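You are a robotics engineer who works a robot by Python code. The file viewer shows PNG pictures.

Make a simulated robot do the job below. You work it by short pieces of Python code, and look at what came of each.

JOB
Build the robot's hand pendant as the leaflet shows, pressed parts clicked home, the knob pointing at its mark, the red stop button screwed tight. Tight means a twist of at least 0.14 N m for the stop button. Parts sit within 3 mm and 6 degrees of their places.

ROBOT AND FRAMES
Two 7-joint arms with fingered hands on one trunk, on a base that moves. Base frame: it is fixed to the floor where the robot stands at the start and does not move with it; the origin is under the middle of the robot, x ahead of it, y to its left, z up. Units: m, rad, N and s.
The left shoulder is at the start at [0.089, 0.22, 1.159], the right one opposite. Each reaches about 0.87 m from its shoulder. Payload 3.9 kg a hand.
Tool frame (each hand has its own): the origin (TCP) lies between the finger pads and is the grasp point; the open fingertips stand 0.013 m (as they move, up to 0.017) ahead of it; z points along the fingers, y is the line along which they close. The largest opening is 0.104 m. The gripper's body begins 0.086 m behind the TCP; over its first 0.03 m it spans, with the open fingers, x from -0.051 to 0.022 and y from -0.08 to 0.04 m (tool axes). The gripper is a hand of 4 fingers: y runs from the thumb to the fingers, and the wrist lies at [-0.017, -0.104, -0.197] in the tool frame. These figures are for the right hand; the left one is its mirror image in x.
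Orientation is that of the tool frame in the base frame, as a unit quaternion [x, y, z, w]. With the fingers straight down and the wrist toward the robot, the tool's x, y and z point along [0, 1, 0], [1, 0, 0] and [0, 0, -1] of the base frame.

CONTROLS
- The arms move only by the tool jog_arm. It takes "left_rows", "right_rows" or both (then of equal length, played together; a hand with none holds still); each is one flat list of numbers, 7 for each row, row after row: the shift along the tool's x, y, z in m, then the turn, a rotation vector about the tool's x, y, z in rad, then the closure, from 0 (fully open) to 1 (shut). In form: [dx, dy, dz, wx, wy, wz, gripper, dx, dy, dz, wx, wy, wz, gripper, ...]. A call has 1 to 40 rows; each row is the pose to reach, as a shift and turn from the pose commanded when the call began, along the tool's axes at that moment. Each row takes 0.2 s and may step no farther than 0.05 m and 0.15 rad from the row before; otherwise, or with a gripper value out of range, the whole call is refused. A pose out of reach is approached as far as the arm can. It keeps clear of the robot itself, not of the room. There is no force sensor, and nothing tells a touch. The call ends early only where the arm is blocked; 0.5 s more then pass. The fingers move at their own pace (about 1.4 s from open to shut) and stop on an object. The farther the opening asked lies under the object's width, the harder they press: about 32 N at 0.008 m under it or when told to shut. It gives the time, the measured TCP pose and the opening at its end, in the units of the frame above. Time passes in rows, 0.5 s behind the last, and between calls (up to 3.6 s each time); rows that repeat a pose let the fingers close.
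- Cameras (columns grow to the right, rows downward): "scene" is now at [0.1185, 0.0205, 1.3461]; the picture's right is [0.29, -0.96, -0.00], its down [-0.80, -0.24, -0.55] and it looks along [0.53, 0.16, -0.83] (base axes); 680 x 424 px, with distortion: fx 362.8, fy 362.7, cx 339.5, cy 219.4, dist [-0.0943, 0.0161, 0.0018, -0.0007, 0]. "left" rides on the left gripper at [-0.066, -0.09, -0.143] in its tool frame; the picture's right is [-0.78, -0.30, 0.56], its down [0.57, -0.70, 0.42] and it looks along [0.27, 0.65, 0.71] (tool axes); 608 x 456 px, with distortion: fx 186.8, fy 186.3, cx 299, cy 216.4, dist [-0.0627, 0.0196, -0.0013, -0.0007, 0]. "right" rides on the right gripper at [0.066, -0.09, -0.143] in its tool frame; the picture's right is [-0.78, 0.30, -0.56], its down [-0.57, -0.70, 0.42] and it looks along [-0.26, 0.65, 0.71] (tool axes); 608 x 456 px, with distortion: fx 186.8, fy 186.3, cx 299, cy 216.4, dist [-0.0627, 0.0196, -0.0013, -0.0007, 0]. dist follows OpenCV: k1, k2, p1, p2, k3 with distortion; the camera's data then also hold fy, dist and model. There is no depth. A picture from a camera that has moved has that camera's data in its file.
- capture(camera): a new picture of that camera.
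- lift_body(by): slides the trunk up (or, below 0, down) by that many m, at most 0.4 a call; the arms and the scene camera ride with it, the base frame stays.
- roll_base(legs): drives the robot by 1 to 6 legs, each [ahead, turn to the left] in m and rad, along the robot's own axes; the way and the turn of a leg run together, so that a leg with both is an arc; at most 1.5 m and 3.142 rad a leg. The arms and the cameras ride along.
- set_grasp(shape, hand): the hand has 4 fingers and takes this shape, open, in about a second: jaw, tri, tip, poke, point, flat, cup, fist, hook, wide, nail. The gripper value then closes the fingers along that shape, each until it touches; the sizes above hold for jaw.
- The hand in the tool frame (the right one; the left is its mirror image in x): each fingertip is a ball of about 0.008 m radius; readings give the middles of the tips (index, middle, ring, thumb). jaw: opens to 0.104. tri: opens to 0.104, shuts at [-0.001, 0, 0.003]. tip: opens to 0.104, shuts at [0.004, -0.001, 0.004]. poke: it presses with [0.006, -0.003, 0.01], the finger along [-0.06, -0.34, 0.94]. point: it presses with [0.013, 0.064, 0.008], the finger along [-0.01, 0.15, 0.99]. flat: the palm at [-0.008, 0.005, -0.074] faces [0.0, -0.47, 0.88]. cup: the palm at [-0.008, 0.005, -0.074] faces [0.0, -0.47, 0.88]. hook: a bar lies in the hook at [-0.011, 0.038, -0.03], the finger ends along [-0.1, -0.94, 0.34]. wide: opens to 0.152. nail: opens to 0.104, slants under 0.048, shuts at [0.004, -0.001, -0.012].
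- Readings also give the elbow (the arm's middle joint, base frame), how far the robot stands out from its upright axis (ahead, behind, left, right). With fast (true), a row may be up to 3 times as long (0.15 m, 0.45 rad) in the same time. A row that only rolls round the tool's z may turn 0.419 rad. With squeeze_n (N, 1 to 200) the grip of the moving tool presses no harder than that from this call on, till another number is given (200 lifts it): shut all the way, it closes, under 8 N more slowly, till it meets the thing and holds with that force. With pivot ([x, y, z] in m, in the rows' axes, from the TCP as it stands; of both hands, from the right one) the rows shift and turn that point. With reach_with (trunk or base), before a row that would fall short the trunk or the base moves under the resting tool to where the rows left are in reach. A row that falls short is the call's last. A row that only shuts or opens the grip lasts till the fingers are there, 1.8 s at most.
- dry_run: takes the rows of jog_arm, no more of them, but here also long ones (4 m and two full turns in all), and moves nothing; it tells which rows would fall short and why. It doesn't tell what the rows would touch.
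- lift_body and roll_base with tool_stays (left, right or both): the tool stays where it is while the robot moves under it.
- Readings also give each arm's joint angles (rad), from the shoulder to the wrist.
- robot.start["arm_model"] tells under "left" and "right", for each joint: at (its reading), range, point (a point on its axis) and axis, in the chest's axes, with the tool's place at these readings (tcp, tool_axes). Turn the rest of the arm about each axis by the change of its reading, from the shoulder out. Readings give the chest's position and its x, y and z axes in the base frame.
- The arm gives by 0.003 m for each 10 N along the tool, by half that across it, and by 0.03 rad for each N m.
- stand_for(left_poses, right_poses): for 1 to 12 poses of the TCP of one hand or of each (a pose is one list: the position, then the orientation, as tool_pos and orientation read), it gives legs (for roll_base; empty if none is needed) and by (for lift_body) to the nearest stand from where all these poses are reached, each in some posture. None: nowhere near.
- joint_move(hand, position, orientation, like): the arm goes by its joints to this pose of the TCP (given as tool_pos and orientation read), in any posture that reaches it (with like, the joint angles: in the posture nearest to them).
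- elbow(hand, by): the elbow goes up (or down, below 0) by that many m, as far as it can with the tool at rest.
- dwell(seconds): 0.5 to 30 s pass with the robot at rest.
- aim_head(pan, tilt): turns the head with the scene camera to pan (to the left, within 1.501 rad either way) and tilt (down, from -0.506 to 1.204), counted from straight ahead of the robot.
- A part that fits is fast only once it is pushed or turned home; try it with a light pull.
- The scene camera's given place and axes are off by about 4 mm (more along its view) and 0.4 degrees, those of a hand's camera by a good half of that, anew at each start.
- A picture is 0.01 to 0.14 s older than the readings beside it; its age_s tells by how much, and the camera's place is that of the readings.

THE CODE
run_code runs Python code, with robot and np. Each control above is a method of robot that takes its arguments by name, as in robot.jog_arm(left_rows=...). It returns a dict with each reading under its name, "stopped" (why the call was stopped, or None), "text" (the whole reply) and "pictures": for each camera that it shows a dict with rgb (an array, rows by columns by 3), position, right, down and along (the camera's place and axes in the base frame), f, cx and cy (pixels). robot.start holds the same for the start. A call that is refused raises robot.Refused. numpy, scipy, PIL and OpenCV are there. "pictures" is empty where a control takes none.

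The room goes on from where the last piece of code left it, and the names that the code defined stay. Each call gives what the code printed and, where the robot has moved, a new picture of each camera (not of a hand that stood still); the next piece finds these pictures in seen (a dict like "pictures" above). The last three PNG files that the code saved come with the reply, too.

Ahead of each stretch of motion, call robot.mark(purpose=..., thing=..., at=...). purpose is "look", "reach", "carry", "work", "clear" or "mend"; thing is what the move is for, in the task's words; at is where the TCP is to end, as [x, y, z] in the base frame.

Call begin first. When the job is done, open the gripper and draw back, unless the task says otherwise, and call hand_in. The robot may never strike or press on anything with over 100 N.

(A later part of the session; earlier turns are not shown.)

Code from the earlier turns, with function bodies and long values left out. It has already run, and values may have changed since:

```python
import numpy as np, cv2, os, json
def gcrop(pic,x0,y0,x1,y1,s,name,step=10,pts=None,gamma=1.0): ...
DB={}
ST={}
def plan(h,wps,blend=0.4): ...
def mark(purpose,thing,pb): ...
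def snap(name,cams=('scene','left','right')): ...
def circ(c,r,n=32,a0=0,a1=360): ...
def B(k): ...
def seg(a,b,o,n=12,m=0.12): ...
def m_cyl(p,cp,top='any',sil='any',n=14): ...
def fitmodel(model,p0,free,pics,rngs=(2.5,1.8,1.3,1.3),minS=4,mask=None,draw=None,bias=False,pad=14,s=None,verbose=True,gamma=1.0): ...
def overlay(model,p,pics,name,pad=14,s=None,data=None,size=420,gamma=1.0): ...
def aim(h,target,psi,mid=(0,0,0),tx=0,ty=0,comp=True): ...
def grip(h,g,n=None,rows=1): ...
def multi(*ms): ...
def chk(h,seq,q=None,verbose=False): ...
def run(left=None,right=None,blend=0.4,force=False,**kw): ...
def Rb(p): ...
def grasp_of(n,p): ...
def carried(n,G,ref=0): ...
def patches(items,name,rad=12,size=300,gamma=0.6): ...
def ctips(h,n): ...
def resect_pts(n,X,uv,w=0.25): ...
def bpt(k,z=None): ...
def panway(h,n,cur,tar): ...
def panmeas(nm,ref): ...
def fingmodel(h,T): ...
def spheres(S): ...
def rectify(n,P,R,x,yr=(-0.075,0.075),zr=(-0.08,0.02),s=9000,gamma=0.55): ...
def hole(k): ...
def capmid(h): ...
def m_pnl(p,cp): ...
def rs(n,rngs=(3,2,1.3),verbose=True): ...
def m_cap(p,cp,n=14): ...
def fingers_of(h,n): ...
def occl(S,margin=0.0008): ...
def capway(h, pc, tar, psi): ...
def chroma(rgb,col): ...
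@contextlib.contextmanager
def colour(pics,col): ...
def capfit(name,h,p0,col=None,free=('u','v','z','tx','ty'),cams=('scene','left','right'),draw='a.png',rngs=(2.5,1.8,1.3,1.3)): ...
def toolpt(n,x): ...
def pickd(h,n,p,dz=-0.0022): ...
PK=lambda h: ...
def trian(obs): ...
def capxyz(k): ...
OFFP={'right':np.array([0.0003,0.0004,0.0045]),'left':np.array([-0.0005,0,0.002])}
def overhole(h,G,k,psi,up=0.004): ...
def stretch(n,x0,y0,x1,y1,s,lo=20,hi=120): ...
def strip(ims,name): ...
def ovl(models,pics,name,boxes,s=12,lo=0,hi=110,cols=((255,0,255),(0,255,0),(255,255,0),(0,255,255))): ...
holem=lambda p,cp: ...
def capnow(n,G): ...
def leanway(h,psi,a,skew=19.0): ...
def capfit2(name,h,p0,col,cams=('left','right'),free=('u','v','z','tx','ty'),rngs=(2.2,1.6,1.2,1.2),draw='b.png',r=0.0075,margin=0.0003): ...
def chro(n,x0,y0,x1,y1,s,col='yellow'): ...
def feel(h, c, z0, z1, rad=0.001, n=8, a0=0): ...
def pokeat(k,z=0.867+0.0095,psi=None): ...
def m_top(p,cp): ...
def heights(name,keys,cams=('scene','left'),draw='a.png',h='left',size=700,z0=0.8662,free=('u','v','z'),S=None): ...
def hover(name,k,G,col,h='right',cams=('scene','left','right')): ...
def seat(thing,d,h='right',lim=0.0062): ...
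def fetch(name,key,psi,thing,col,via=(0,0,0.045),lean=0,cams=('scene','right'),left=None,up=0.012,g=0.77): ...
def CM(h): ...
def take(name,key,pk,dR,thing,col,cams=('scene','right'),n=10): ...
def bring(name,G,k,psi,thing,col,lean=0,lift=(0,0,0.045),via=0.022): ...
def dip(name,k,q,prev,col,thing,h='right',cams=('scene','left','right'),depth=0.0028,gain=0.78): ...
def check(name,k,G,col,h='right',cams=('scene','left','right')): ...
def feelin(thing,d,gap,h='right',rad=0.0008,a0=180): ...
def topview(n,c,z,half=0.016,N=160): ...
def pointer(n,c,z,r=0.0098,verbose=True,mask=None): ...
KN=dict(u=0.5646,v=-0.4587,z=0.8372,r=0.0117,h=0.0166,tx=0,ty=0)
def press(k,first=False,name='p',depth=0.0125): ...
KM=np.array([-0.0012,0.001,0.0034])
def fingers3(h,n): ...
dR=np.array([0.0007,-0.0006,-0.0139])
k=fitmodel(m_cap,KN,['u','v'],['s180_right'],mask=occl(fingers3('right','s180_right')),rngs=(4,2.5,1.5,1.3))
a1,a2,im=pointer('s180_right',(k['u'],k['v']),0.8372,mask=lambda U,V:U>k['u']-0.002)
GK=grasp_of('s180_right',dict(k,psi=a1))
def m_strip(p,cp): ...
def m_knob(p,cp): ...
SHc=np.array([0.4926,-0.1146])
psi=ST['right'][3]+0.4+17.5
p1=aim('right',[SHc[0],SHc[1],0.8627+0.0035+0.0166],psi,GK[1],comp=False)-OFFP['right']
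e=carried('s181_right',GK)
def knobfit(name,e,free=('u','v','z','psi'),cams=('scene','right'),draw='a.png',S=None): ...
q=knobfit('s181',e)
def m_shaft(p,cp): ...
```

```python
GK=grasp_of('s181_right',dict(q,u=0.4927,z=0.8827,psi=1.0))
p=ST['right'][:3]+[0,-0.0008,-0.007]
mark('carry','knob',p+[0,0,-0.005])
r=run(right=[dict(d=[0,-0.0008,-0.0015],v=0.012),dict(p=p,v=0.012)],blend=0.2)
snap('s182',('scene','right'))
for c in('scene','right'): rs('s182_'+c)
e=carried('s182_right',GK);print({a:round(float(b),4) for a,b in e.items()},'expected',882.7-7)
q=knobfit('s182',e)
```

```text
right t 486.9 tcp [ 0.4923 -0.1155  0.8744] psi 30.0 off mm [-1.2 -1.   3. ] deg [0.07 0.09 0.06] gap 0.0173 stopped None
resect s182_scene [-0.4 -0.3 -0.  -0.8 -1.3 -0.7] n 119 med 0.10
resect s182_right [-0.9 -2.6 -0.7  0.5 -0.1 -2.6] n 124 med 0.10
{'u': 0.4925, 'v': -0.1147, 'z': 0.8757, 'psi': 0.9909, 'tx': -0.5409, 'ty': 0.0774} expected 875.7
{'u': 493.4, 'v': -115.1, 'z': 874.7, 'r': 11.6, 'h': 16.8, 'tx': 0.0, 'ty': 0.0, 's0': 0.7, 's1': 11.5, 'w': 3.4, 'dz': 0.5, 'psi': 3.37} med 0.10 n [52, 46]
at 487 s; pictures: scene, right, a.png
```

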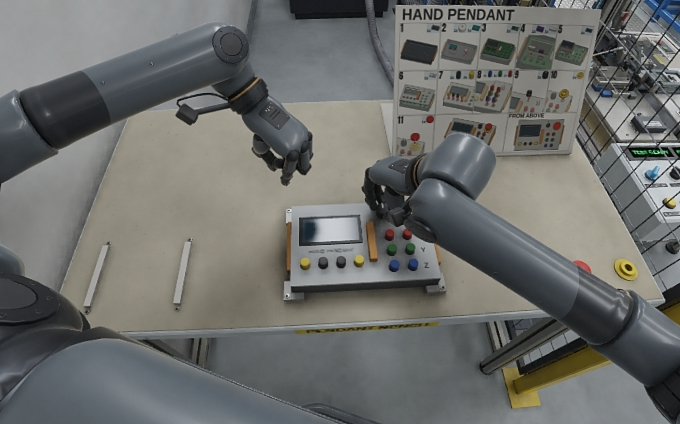

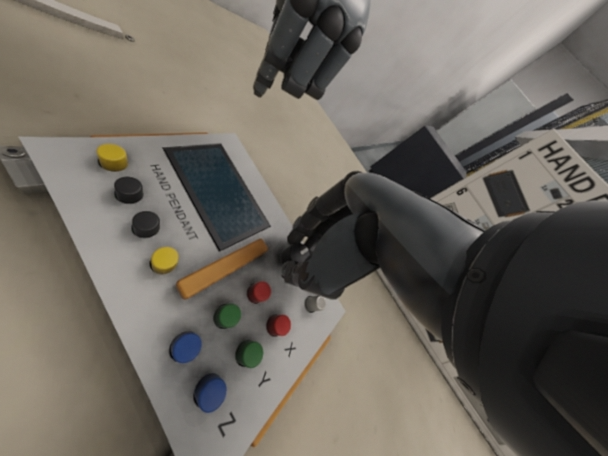

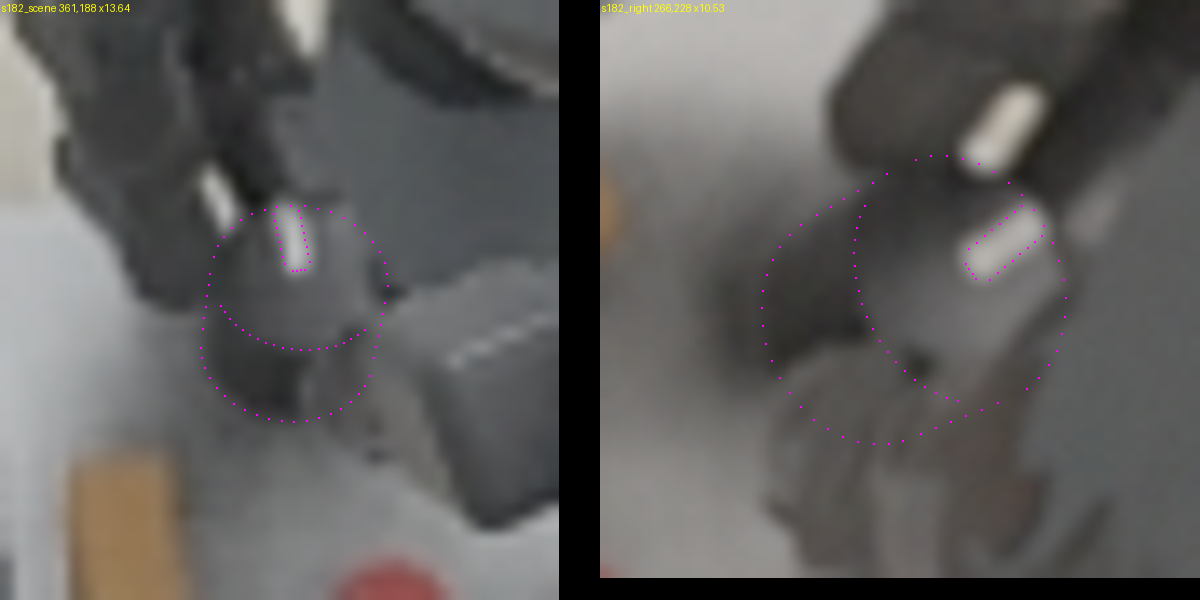

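```python
for n,k_ in(('s181_right',dict(u=0.4927,v=-0.1136,z=0.8827)),('s182_right',e)):pointer(n,(k_['u'],k_['v']),k_['z']+0.0005,mask=lambda U,V:(U>k_['u']-0.002)&(abs(V-k_['v'])<0.004))
p=ST['right'][:3]+[0,0,-0.0045]
mark('carry','knob',p)
r=run(right=[dict(p=p,v=0.012)],blend=0.2,squeeze_n=25);print(np.array(r['right_fingertips'])*1e3)
snap('s183',('scene','right'))
for c in('scene','right'): rs('s183_'+c)
e=carried('s183_right',GK);print({a:round(float(b),4) for a,b in e.items()},'expected',882.7-11.5)
q=knobfit('s183',e)
a=pointer('s183_right',(q['u'],q['v']),q['z']+0.0005,mask=lambda U,V:(U>q['u']-0.002)&(abs(V-q['v'])<0.004))
```

```text
s181_right axis -0.3  centroid dir -0.3 [0.75 2.5 ]
s182_right axis -0.5  centroid dir 0.1 [0.77 2.52]
right t 487.8 tcp [ 0.4918 -0.1156  0.8716] psi 30.0 off mm [-1.7 -1.2  4.7] deg [0.16 0.01 0.06] gap 0.0145 stopped None
[[  8.5  13.3   4.3]
 [-10.4  14.6   3.3]
 [-29.8  -4.1 -64.4]
 [  1.  -16.7   1. ]]
resect s183_scene [-0.3 -0.3  0.1 -0.6 -1.4 -1.2] n 121 med 0.11
resect s183_right [-1.  -1.7 -0.1  0.6  0.8 -3.4] n 123 med 0.10
{'u': 0.4923, 'v': -0.1145, 'z': 0.8723, 'psi': 0.9969, 'tx': -0.5456, 'ty': 0.0111} expected 871.2
{'u': 494.8, 'v': -114.8, 'z': 868.8, 'r': 11.6, 'h': 16.8, 'tx': 0.0, 'ty': 0.0, 's0': 0.7, 's1': 11.5, 'w': 3.4, 'dz': 0.5, 'psi': 1.03} med 0.11 n [46, 42]
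s183_right axis -1.5  centroid dir 0.6 [0.74 2.38]
at 488 s; pictures: scene, right, a.png
```

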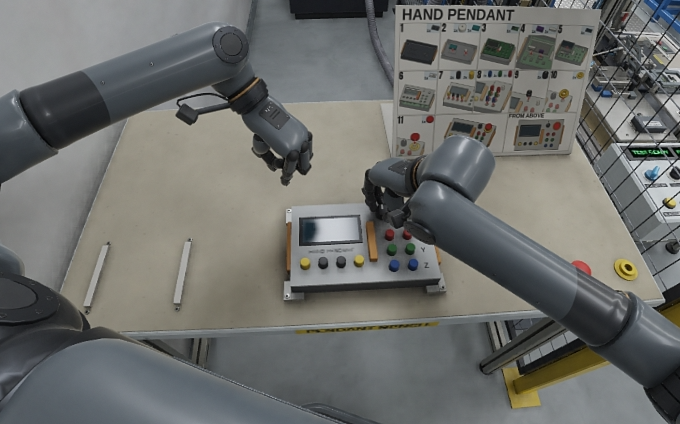

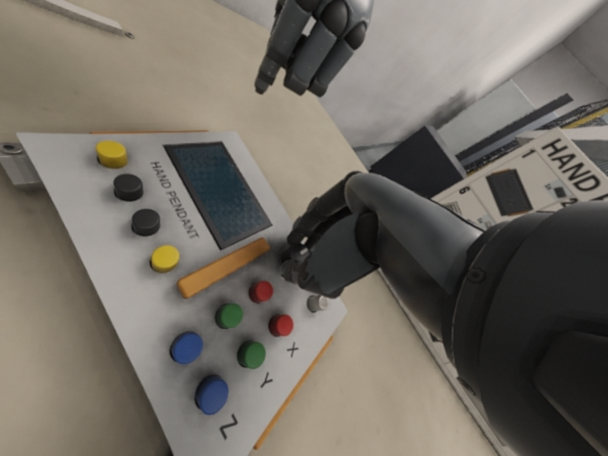

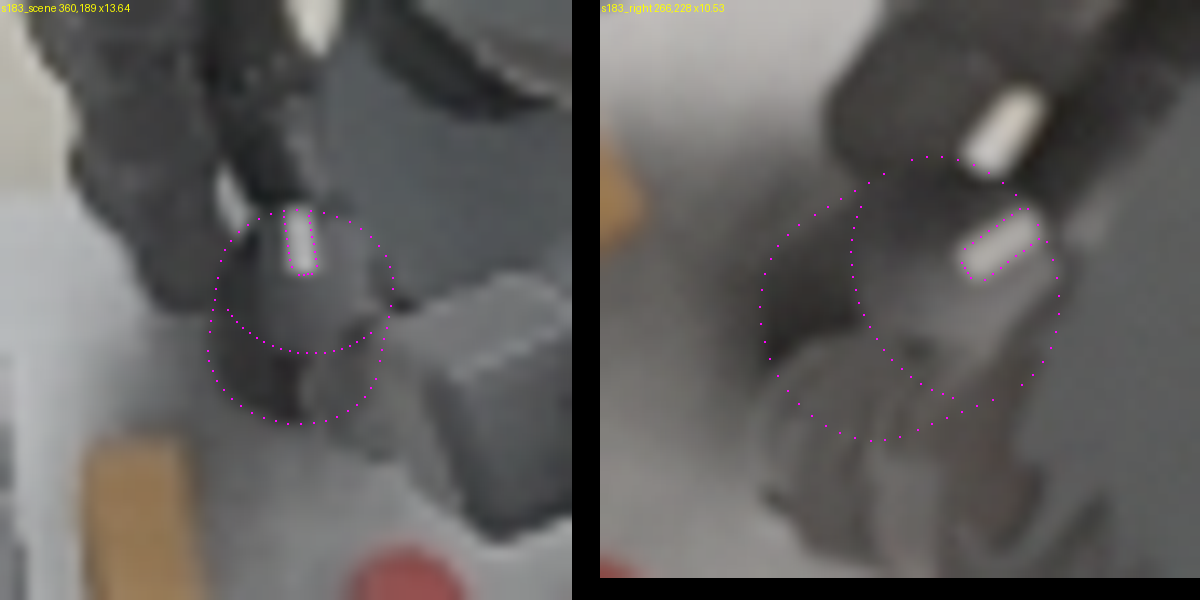

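```python
p0=ST['right'][:3].copy()
mark('work','knob',p0+[0,0,0.003])
r=run(right=[dict(p=p0+[0,0,-0.009],v=0.018)],blend=0.2);print(np.array(r['right_fingertips'])[[0,1,3]]*1e3)
snap('s184',('scene','right'))
for c in('scene','right'): rs('s184_'+c)
e=carried('s184_right',GK);print({a:round(float(b),4) for a,b in e.items()})
q=knobfit('s184',dict(e,u=0.4926,v=-0.1146,z=0.871),free=('v','z','psi'))
print(ctips('right','s184_right')[[0,1,3]]*1e3)
```

```text
right t 488.6 tcp [ 0.4932 -0.115   0.8699] psi 30.1 off mm [-0.3 -0.5 12. ] deg [ 0.13 -0.72  0.16] gap 0.0144 stopped None
[[  8.5  13.3   4.3]
 [-10.4  14.6   3.3]
 [  1.  -17.1   2.8]]
resect s184_scene [-0.4 -0.2  0.  -0.5 -1.4 -1.6] n 119 med 0.11
resect s184_right [-1.1 -1.4 -1.   0.3 -0.4 -1.8] n 123 med 0.10
{'u': 0.4926, 'v': -0.1144, 'z': 0.8705, 'psi': 1.0044, 'tx': -0.4022, 'ty': -0.6339}
{'u': 492.6, 'v': -114.6, 'z': 870.7, 'r': 11.6, 'h': 16.8, 'tx': 0.0, 'ty': 0.0, 's0': 0.7, 's1': 11.5, 'w': 3.4, 'dz': 0.5, 'psi': 0.48} med 0.10 n [49, 45]
[[ 499.3932  -98.7959  866.2534]
 [ 509.9916 -114.4922  867.3477]
 [ 476.8485 -120.5439  867.4452]]
at 489 s; pictures: scene, a.png
```

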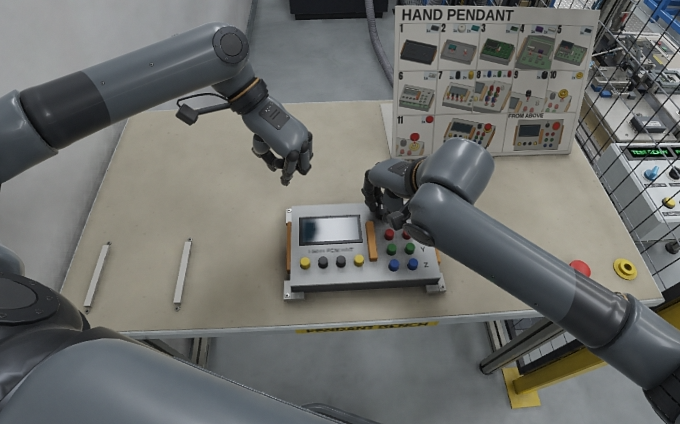

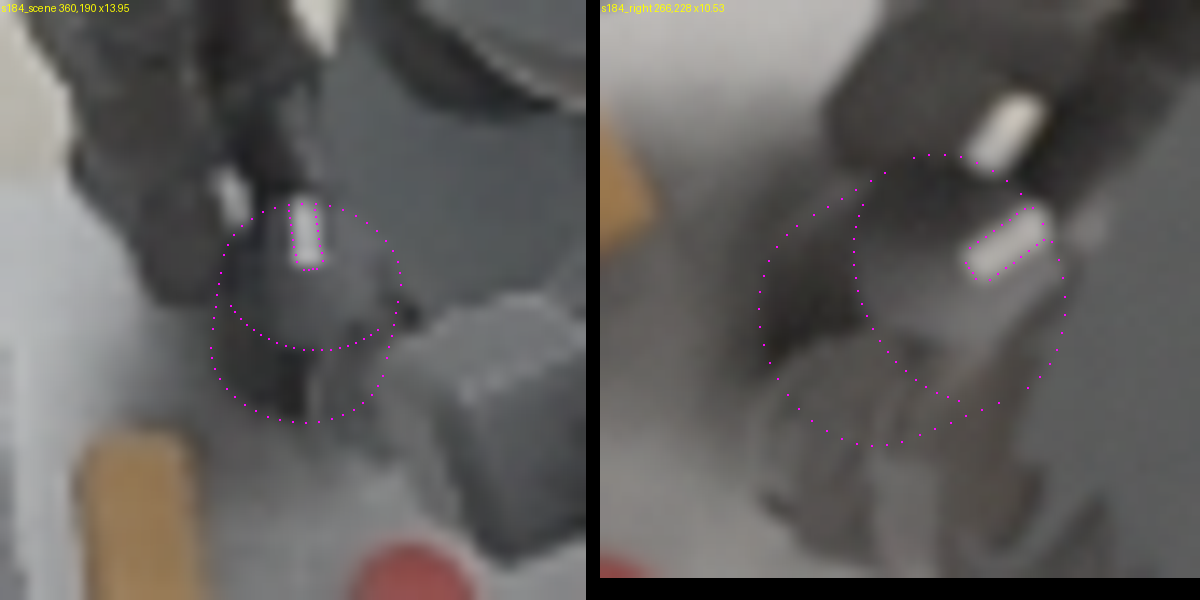

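```python
r=run(right=[dict(p=p0+[0,0,0.0027],v=0.02)],blend=0.2)
snap('s185',('scene','right'))
for c in('scene','right'): rs('s185_'+c)
e=carried('s185_right',GK);print({a:round(float(b),4) for a,b in e.items()},'free would be',871.2+2.7)
q=knobfit('s185',dict(e,u=0.4926,v=-0.1146,z=0.871),free=('v','z','psi'))
```

```text
right t 489.7 tcp [ 0.4925 -0.1143  0.8727] psi 30.1 off mm [-1.   0.2  3.1] deg [ 0.17 -0.15  0.16] gap 0.0137 stopped None
resect s185_scene [-0.4 -0.2  0.1 -0.6 -1.2 -0.9] n 121 med 0.11
resect s185_right [-1.4 -1.  -0.2 -0.   0.6 -1.2] n 122 med 0.10
{'u': 0.4924, 'v': -0.1144, 'z': 0.8724, 'psi': 0.9686, 'tx': -0.4171, 'ty': -0.0826} free would be 873.9000000000001
{'u': 492.6, 'v': -114.9, 'z': 871.5, 'r': 11.6, 'h': 16.8, 'tx': 0.0, 'ty': 0.0, 's0': 0.7, 's1': 11.5, 'w': 3.4, 'dz': 0.5, 'psi': 3.69} med 0.10 n [51, 46]
at 490 s; pictures: scene, a.png
```

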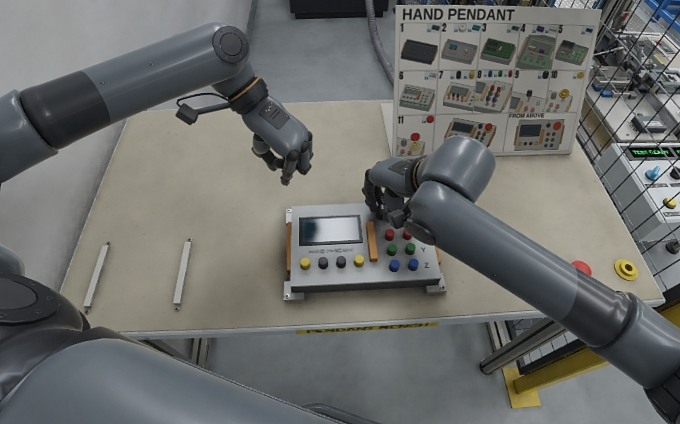

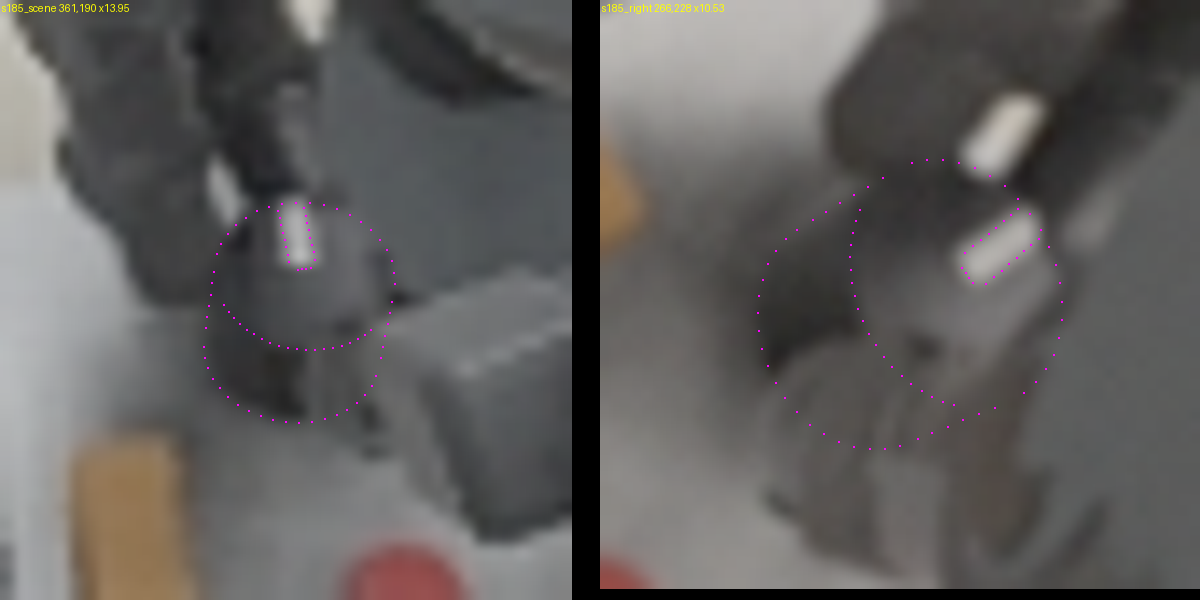

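```python
mark('work','knob',p0+[0,0,0.0075])
r=run(right=[dict(d=[0,0,0],t=0.3),dict(p=p0+[0,0,0.0075],v=0.012)],blend=0.2,squeeze_n=4)
snap('s186',('scene','right'))
for c in('scene','right'): rs('s186_'+c)
e=carried('s186_right',GK);print({a:round(float(b),4) for a,b in e.items()},'free would be',871.2+7.5)
q=knobfit('s186',dict(e,u=0.4926,v=-0.1146,z=0.8715),free=('v','z','psi'))
```

```text
right t 491.1 tcp [ 0.4923 -0.114   0.8776] psi 30.1 off mm [-1.2  0.5  3.2] deg [ 0.1  -0.24  0.16] gap 0.0153 stopped None
resect s186_scene [-0.5 -0.3 -0.1 -0.7 -1.2 -1.1] n 120 med 0.19
resect s186_right [-0.7 -1.4  0.4 -0.2 -0.  -2. ] n 122 med 0.10
{'u': 0.4934, 'v': -0.1142, 'z': 0.879, 'psi': 0.9841, 'tx': -0.4787, 'ty': -0.1732} free would be 878.7
{'u': 492.6, 'v': -114.9, 'z': 869.7, 'r': 11.6, 'h': 16.8, 'tx': 0.0, 'ty': 0.0, 's0': 0.7, 's1': 11.5, 'w': 3.4, 'dz': 0.5, 'psi': -3.81} med 0.21 n [31, 28]
at 491 s; pictures: scene, right, a.png
```

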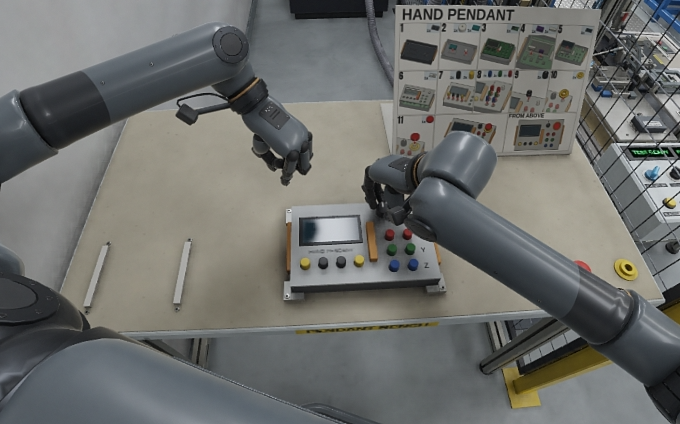

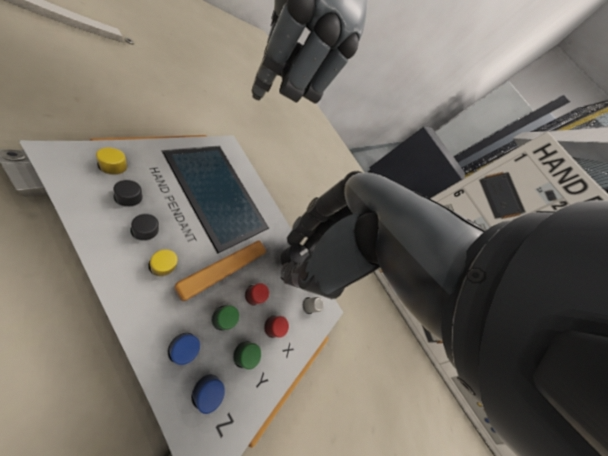

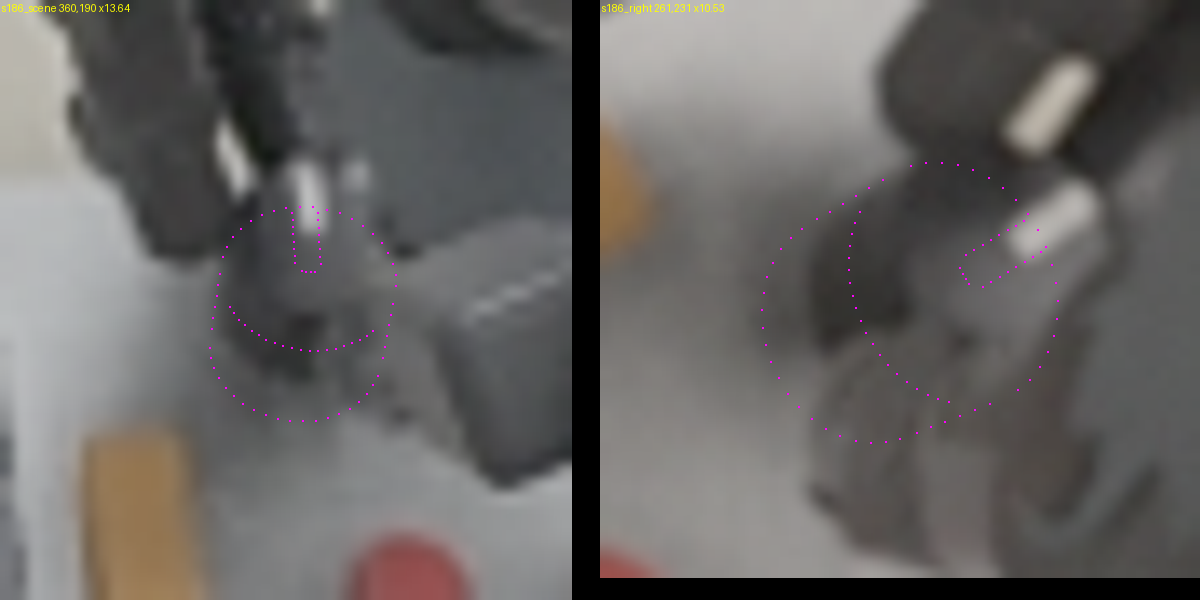

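```python
mark('mend','knob',p0+[0,0,0.0003])
r=run(right=[dict(p=p0+[0,0,0.0003],v=0.015)],blend=0.2,squeeze_n=8)
snap('s187',('scene','right'))
for c in('scene','right'): rs('s187_'+c)
e=carried('s187_right',GK);print({a:round(float(b),4) for a,b in e.items()},'free would be',871.2+0.3)
q=knobfit('s187',dict(e,u=0.4926,v=-0.1146,z=0.872),free=('v','z','psi'))
for n in('s184_right','s185_right','s187_right'):a=pointer(n,(q['u'],q['v']),0.872,mask=lambda U,V:(U>q['u']-0.002)&(abs(V-q['v'])<0.004))
# collar and stop button, from pictures already taken
patches([('s143_right',B('collar')),('s145_right',B('collar')),('s110_right',B('collar')),('s178_scene',B('collar'))],'b.png',rad=30,size=380,gamma=0.9)
patches([('s143_right',B('stop')),('s110_right',B('stop')),('s110_left',B('stop')),('s178_scene',B('stop'))],'c.png',rad=30,size=380,gamma=0.9)
```

```text
right t 492.2 tcp [ 0.4936 -0.1143  0.8728] psi 30.1 off mm [0.1 0.2 5.6] deg [ 0.1  -0.24  0.16] gap 0.0156 stopped None
resect s187_scene [-0.4 -0.3  0.1 -0.6 -1.3 -1.4] n 117 med 0.10
resect s187_right [-1.8 -1.7  0.1 -0.3 -0.  -2.6] n 123 med 0.10
{'u': 0.493, 'v': -0.114, 'z': 0.8725, 'psi': 0.9953, 'tx': -0.5315, 'ty': -0.191} free would be 871.5
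{'u': 492.6, 'v': -114.6, 'z': 872.2, 'r': 11.6, 'h': 16.8, 'tx': 0.0, 'ty': 0.0, 's0': 0.7, 's1': 11.5, 'w': 3.4, 'dz': 0.5, 'psi': 3.27} med 0.11 n [53, 47]
s184_right axis -0.6  centroid dir 0.4 [0.74 2.63]
s185_right axis -0.2  centroid dir 0.2 [0.74 2.41]
s187_right axis 0.1  centroid dir 2.1 [0.74 2.3 ]
at 492 s; pictures: scene, right, a.png, b.png, c.png
```

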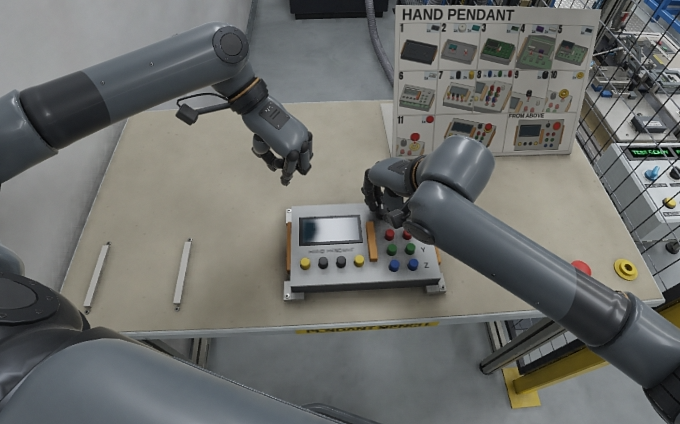

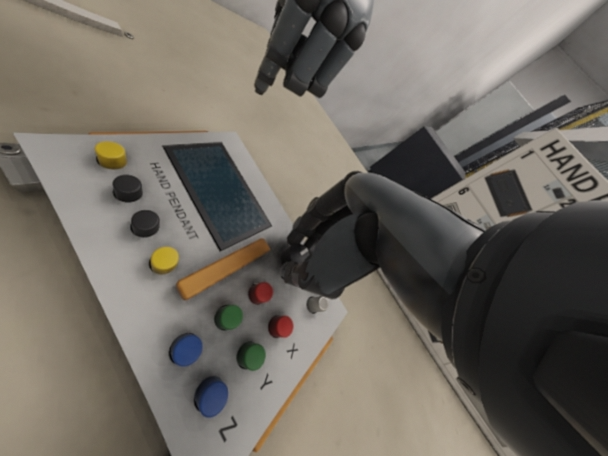

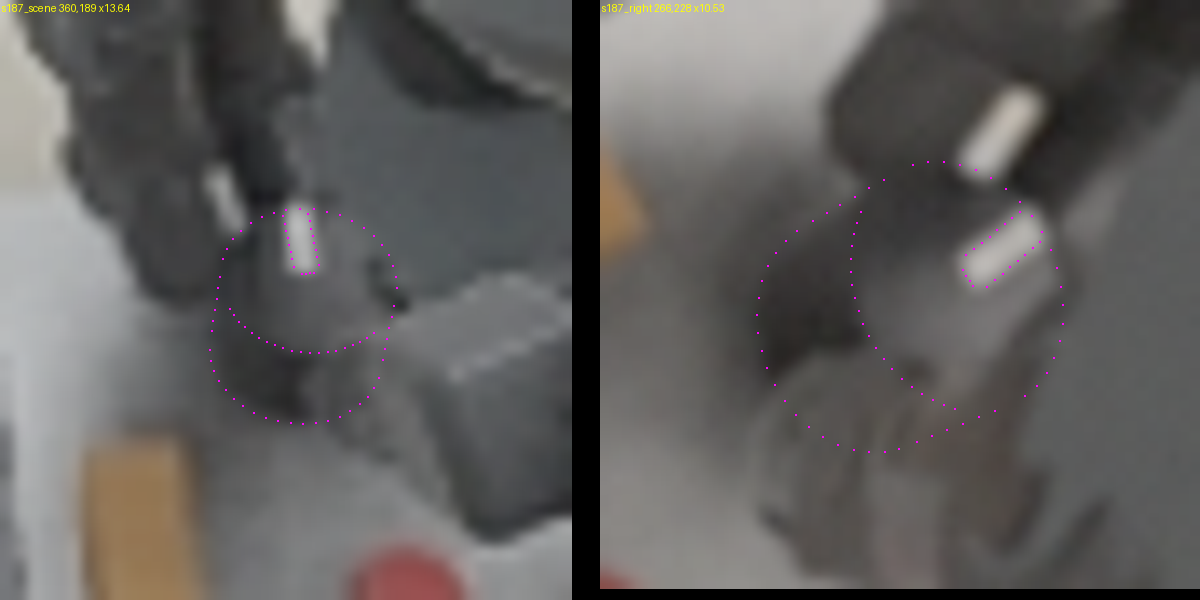

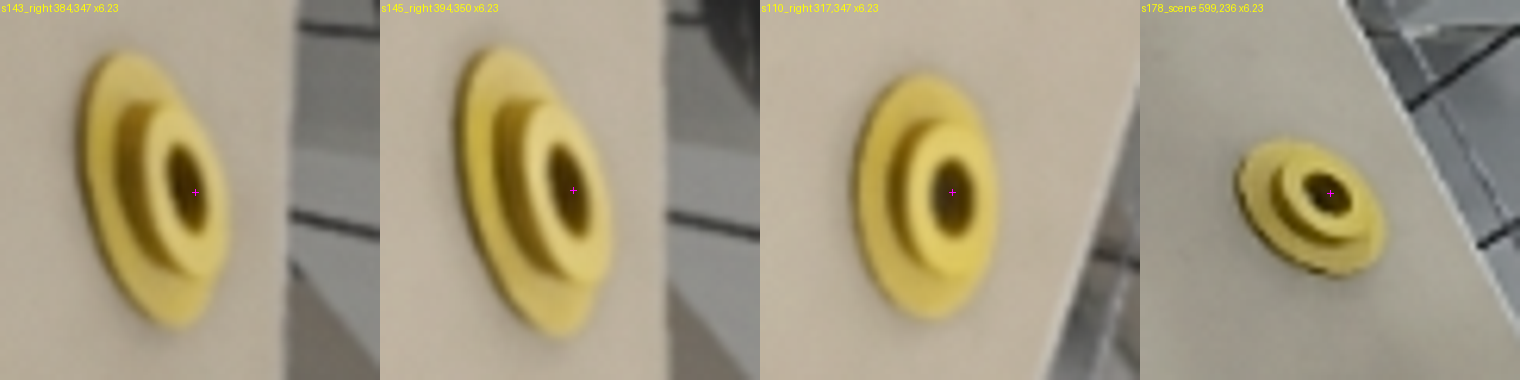

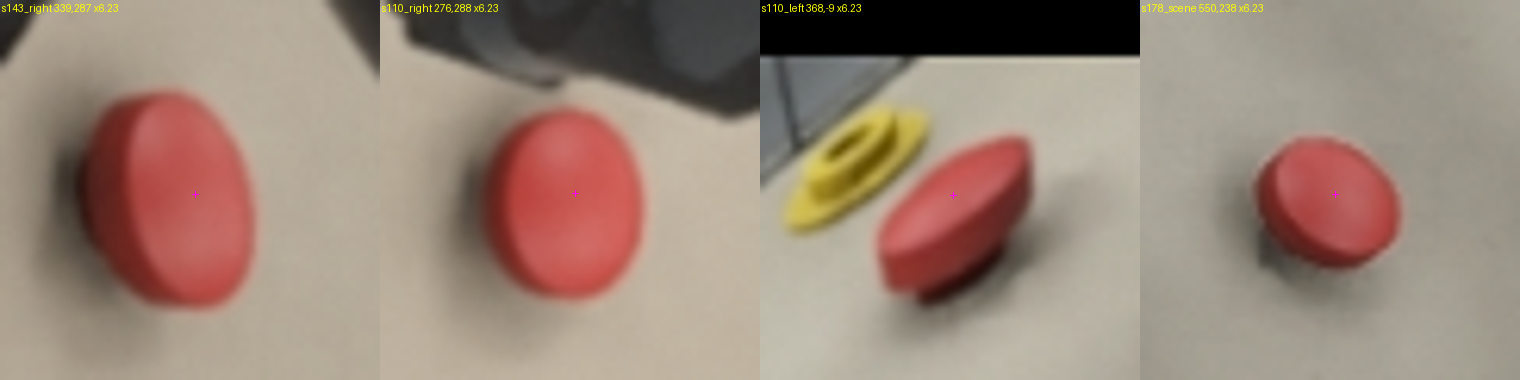

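```python
mark('work','knob',p0+[0,0,-0.010])
r=run(right=[dict(d=[0,0,0],t=0.3),dict(p=p0+[0,0,-0.0105],v=0.018)],blend=0.2,squeeze_n=25)
snap('s188',('scene','right'))
for c in('scene','right'): rs('s188_'+c,verbose=False)
q=knobfit('s188',dict(e,u=0.4926,v=-0.1146,z=0.871),free=('v','z','psi'),draw=None)
mark('clear','knob',p0+[0,0,0.03])
r=run(right=[dict(p=p0+[0,0,-0.0025],v=0.03)],blend=0.2)
r=grip('right',0.66)
snap('s189',('scene','right'))
for c in('scene','right'): rs('s189_'+c,verbose=False)
q=knobfit('s189',dict(e,u=0.4926,v=-0.1146,z=0.8715),free=('v','z','psi'))
a=pointer('s189_right',(q['u'],q['v']),q['z']+0.0005,mask=lambda U,V:(U>q['u']-0.002)&(abs(V-q['v'])<0.004))
def m_collar(p,cp):
    c=np.array([p['u'],p['v'],p['z']]);R=Rb(dict(p,psi=0));l=R.T@(cp-c);az=np.degrees(np.arctan2(l[1],l[0]))
    E=[circ([0,0,0],p['ri'],20)+('any',),circ([0,0,0],p['r'],14,az-70,az+70)+('any',),circ([0,0,-p['h']],p['r'],12,az-70,az+70)+('any',),
       circ([0,0,-p['h']],p['R'],28,az+80,az+280)+('any',),circ([0,0,-p['H']],p['R'],20,az-80,az+80)+('any',)]
    return [(e[0]@R.T+c,e[1]@R.T,e[2]@R.T,e[3]) for e in E]
CO=dict(u=0.371,v=-0.570,z=0.8306,r=0.0135,ri=0.007,R=0.022,h=0.008,H=0.010,tx=0,ty=0)
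for n in['s143_right','s145_right','s110_right','s116_right','s178_scene']:
    print(n,end=' ');co=fitmodel(m_collar,CO,['u','v','r','ri','R','h','H'],[n],rngs=(4,3,2,1.3,1.1),draw='b.png' if n=='s145_right' else None)
def m_stop(p,cp):return m_cap(dict(p),cp,20)
SP=dict(u=0.370,v=-0.464,z=0.838,r=0.018,h=0.010,tx=0,ty=0)
for n in['s143_right','s145_right','s110_right','s110_left','s178_scene']:
    print(n,end=' ');sp=fitmodel(m_stop,SP,['u','v','r','h'],[n],rngs=(4,3,2,1.3,1.1))
sp=fitmodel(m_stop,SP,['u','v','z','r','h'],['s143_right','s145_right','s111_right','s111_left','s178_scene','s116_right'],rngs=(4,3,2,1.3,1.1),draw='c.png')
```

```text
right t 493.8 tcp [ 0.4921 -0.1151  0.8697] psi 30.1 off mm [-1.4 -0.6 13.3] deg [ 0.4  -0.95  0.16] gap 0.0144 stopped None
{'u': 492.6, 'v': -114.4, 'z': 870.9, 'r': 11.6, 'h': 16.8, 'tx': 0.0, 'ty': 0.0, 's0': 0.7, 's1': 11.5, 'w': 3.4, 'dz': 0.5, 'psi': 1.49} med 0.10 n [54, 47]
right t 494.8 tcp [ 0.4929 -0.1152  0.8693] psi 30.1 off mm [-0.6 -0.7  4.9] deg [ 0.19 -0.31  0.16] gap 0.014 stopped None
right t 496.2 tcp [ 0.4933 -0.1143  0.8679] psi 30.1 off mm [-0.2  0.2  3.5] deg [ 0.09 -0.07  0.16] gap 0.0364 stopped None
[[  9.8  26.2   4.1]
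 [-10.7  26.3   4.3]
 [-30.1  -7.3 -54.7]
 [ -1.1 -26.3   3.2]]
{'u': 492.6, 'v': -114.5, 'z': 870.8, 'r': 11.6, 'h': 16.8, 'tx': 0.0, 'ty': 0.0, 's0': 0.7, 's1': 11.5, 'w': 3.4, 'dz': 0.5, 'psi': 0.98} med 0.19 n [79, 77]
s189_right axis 0.5  centroid dir 0.0 [0.78 2.48]
s143_right {'u': 369.3, 'v': -564.0, 'z': 830.6, 'r': 6.6, 'ri': 6.8, 'R': 21.4, 'h': 6.3, 'H': 7.1, 'tx': 0.0, 'ty': 0.0} med 0.11 n [84]
s145_right {'u': 369.3, 'v': -565.0, 'z': 830.6, 'r': 6.9, 'ri': 6.8, 'R': 19.6, 'h': 4.6, 'H': 11.3, 'tx': 0.0, 'ty': 0.0} med 0.10 n [82]
s110_right {'u': 370.1, 'v': -568.4, 'z': 830.6, 'r': 13.7, 'ri': 6.9, 'R': 21.7, 'h': 6.7, 'H': 10.3, 'tx': 0.0, 'ty': 0.0} med 0.09 n [93]
s116_right {'u': 369.6, 'v': -565.6, 'z': 830.6, 'r': 13.8, 'ri': 6.7, 'R': 21.7, 'h': 6.7, 'H': 10.0, 'tx': 0.0, 'ty': 0.0} med 0.09 n [85]
s178_scene {'u': 370.9, 'v': -566.6, 'z': 830.6, 'r': 7.3, 'ri': 7.2, 'R': 21.8, 'h': 7.0, 'H': 6.9, 'tx': 0.0, 'ty': 0.0} med 0.10 n [92]
s143_right {'u': 368.8, 'v': -462.8, 'z': 838.0, 'r': 18.3, 'h': 10.2, 'tx': 0.0, 'ty': 0.0} med 0.11 n [69]
s145_right {'u': 368.8, 'v': -463.3, 'z': 838.0, 'r': 18.4, 'h': 10.2, 'tx': 0.0, 'ty': 0.0} med 0.10 n [69]
s110_right {'u': 369.2, 'v': -465.3, 'z': 838.0, 'r': 18.5, 'h': 9.9, 'tx': 0.0, 'ty': 0.0} med 0.11 n [72]
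s110_left {'u': 371.1, 'v': -463.2, 'z': 838.0, 'r': 18.3, 'h': 10.0, 'tx': 0.0, 'ty': 0.0} med 0.13 n [72]
s178_scene {'u': 369.7, 'v': -464.0, 'z': 838.0, 'r': 18.5, 'h': 10.8, 'tx': 0.0, 'ty': 0.0} med 0.10 n [72]
{'u': 367.8, 'v': -461.8, 'z': 839.5, 'r': 18.3, 'h': 9.9, 'tx': 0.0, 'ty': 0.0} med 0.30 n [70, 70, 63, 57, 72, 40]
at 496 s; pictures: scene, right, a.png, b.png, c.png
```

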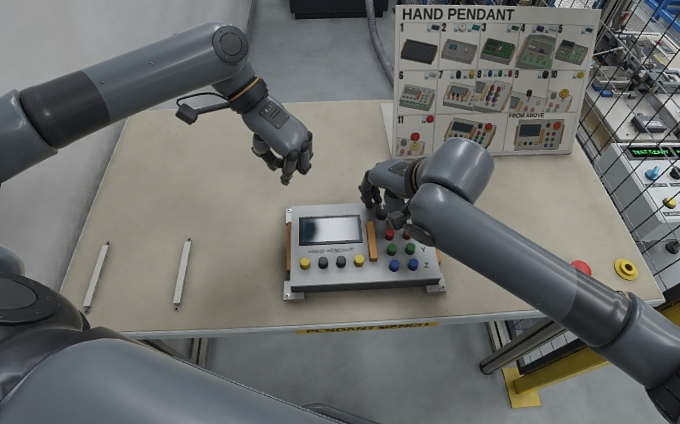

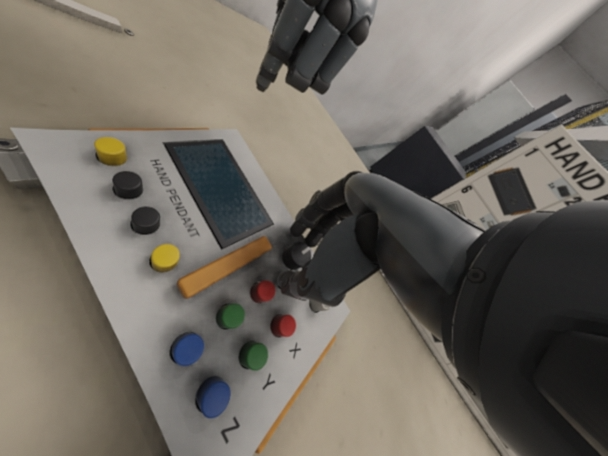

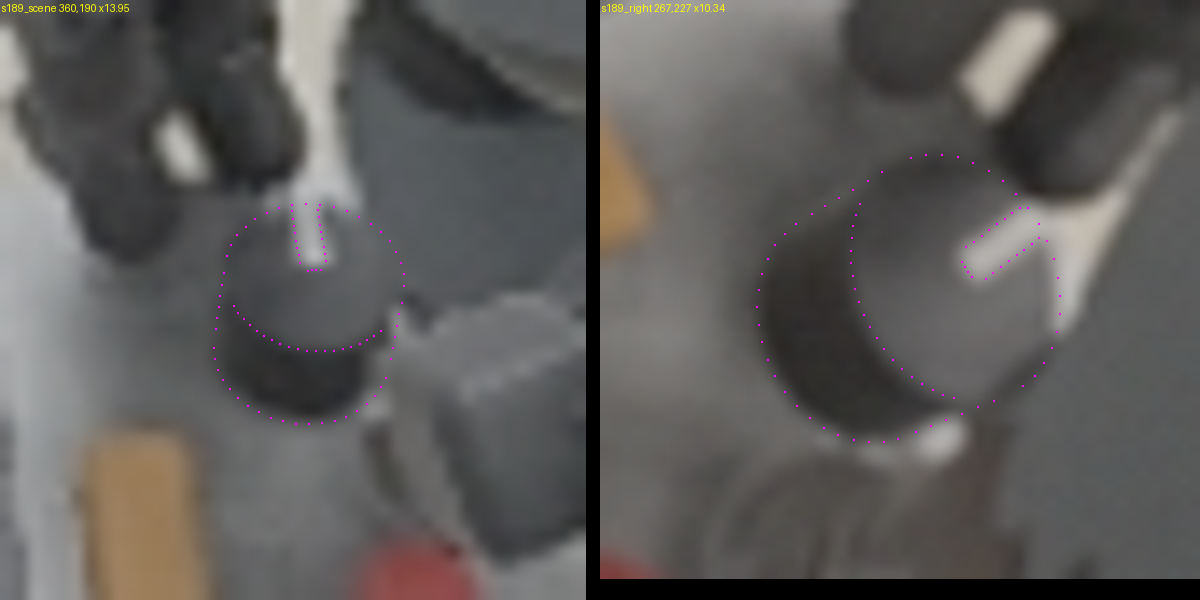

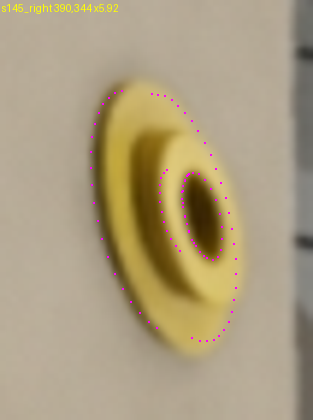

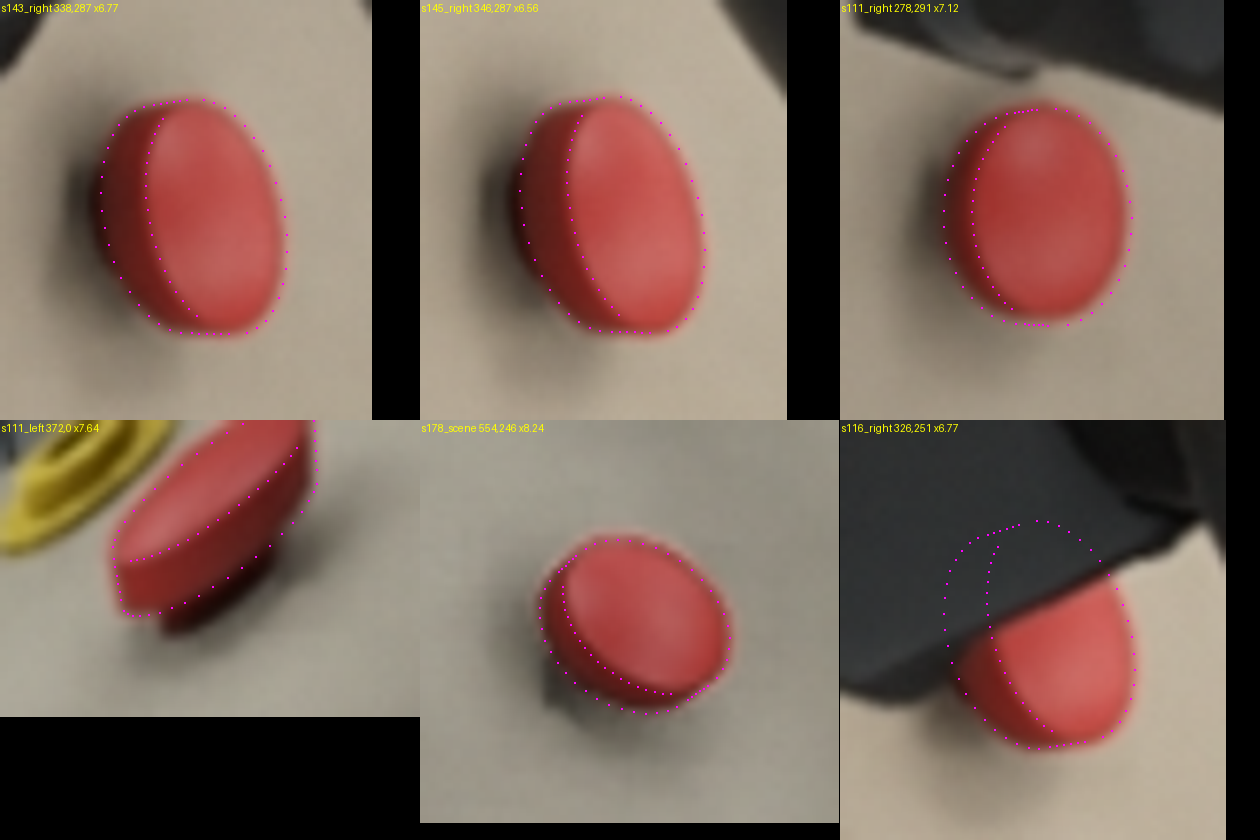

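```python
gcrop(DB['s123_right'],385,140,475,215,9,'a.png')
gcrop(DB['s123_right'],20,0,125,90,8,'b.png')
gcrop(DB['s123_right'],155,50,280,180,6.5,'c.png')
CO=dict(u=0.3698,v=-0.566,z=0.8306,r=0.01375,ri=0.0068,R=0.0217,h=0.0067,H=0.010,tx=0,ty=0)
for ps in(10,0,-10,-20,-30):
    pr=aim('right',[CO['u'],CO['v'],0.8323+0.014],ps,KM)
    s=plan('right',[dict(d=[0,0,0.022],v=0.08),dict(d=[-0.003,-0.008,0.02],v=0.15),dict(p=pr+[0.005,0.02,0.045],psi=ps,v=0.22),dict(p=pr+[0,0,0.015],v=0.12),dict(p=pr,v=0.06),dict(d=[0,0,-0.014])])
    print(ps,end=' ');chk('right',s,verbose=True)
```

```text
10 right {'wall': 0.571, 'fence': 0.005, 'elbow_bench': 0.117, 'j6': -1.157, 'lim': 0.35} end q [ 0.21  1.33 -0.52  1.76  1.44 -0.68 -0.26] elbow [-0.06 -0.51  1.13]
0 right {'wall': 0.571, 'fence': 0.023, 'elbow_bench': 0.118, 'j6': -1.162, 'lim': 0.338} end q [ 0.15  1.32 -0.51  1.82  1.18 -0.65  0.08] elbow [-0.07 -0.51  1.13]
-10 right {'wall': 0.571, 'fence': 0.028, 'elbow_bench': 0.118, 'j6': -1.168, 'lim': 0.328} end q [ 0.1   1.28 -0.48  1.86  0.93 -0.69  0.4 ] elbow [-0.07 -0.5   1.12]
-20 right {'wall': 0.571, 'fence': 0.022, 'elbow_bench': 0.118, 'j6': -1.173, 'lim': 0.319} end q [ 0.07  1.22 -0.46  1.88  0.72 -0.78  0.65] elbow [-0.08 -0.5   1.1 ]
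-30 right {'wall': 0.571, 'fence': 0.018, 'elbow_bench': 0.117, 'j6': -1.182, 'lim': 0.313} end q [ 0.06  1.16 -0.45  1.89  0.56 -0.89  0.87] elbow [-0.07 -0.49  1.08]
at 496 s; pictures: a.png, b.png, c.png
```

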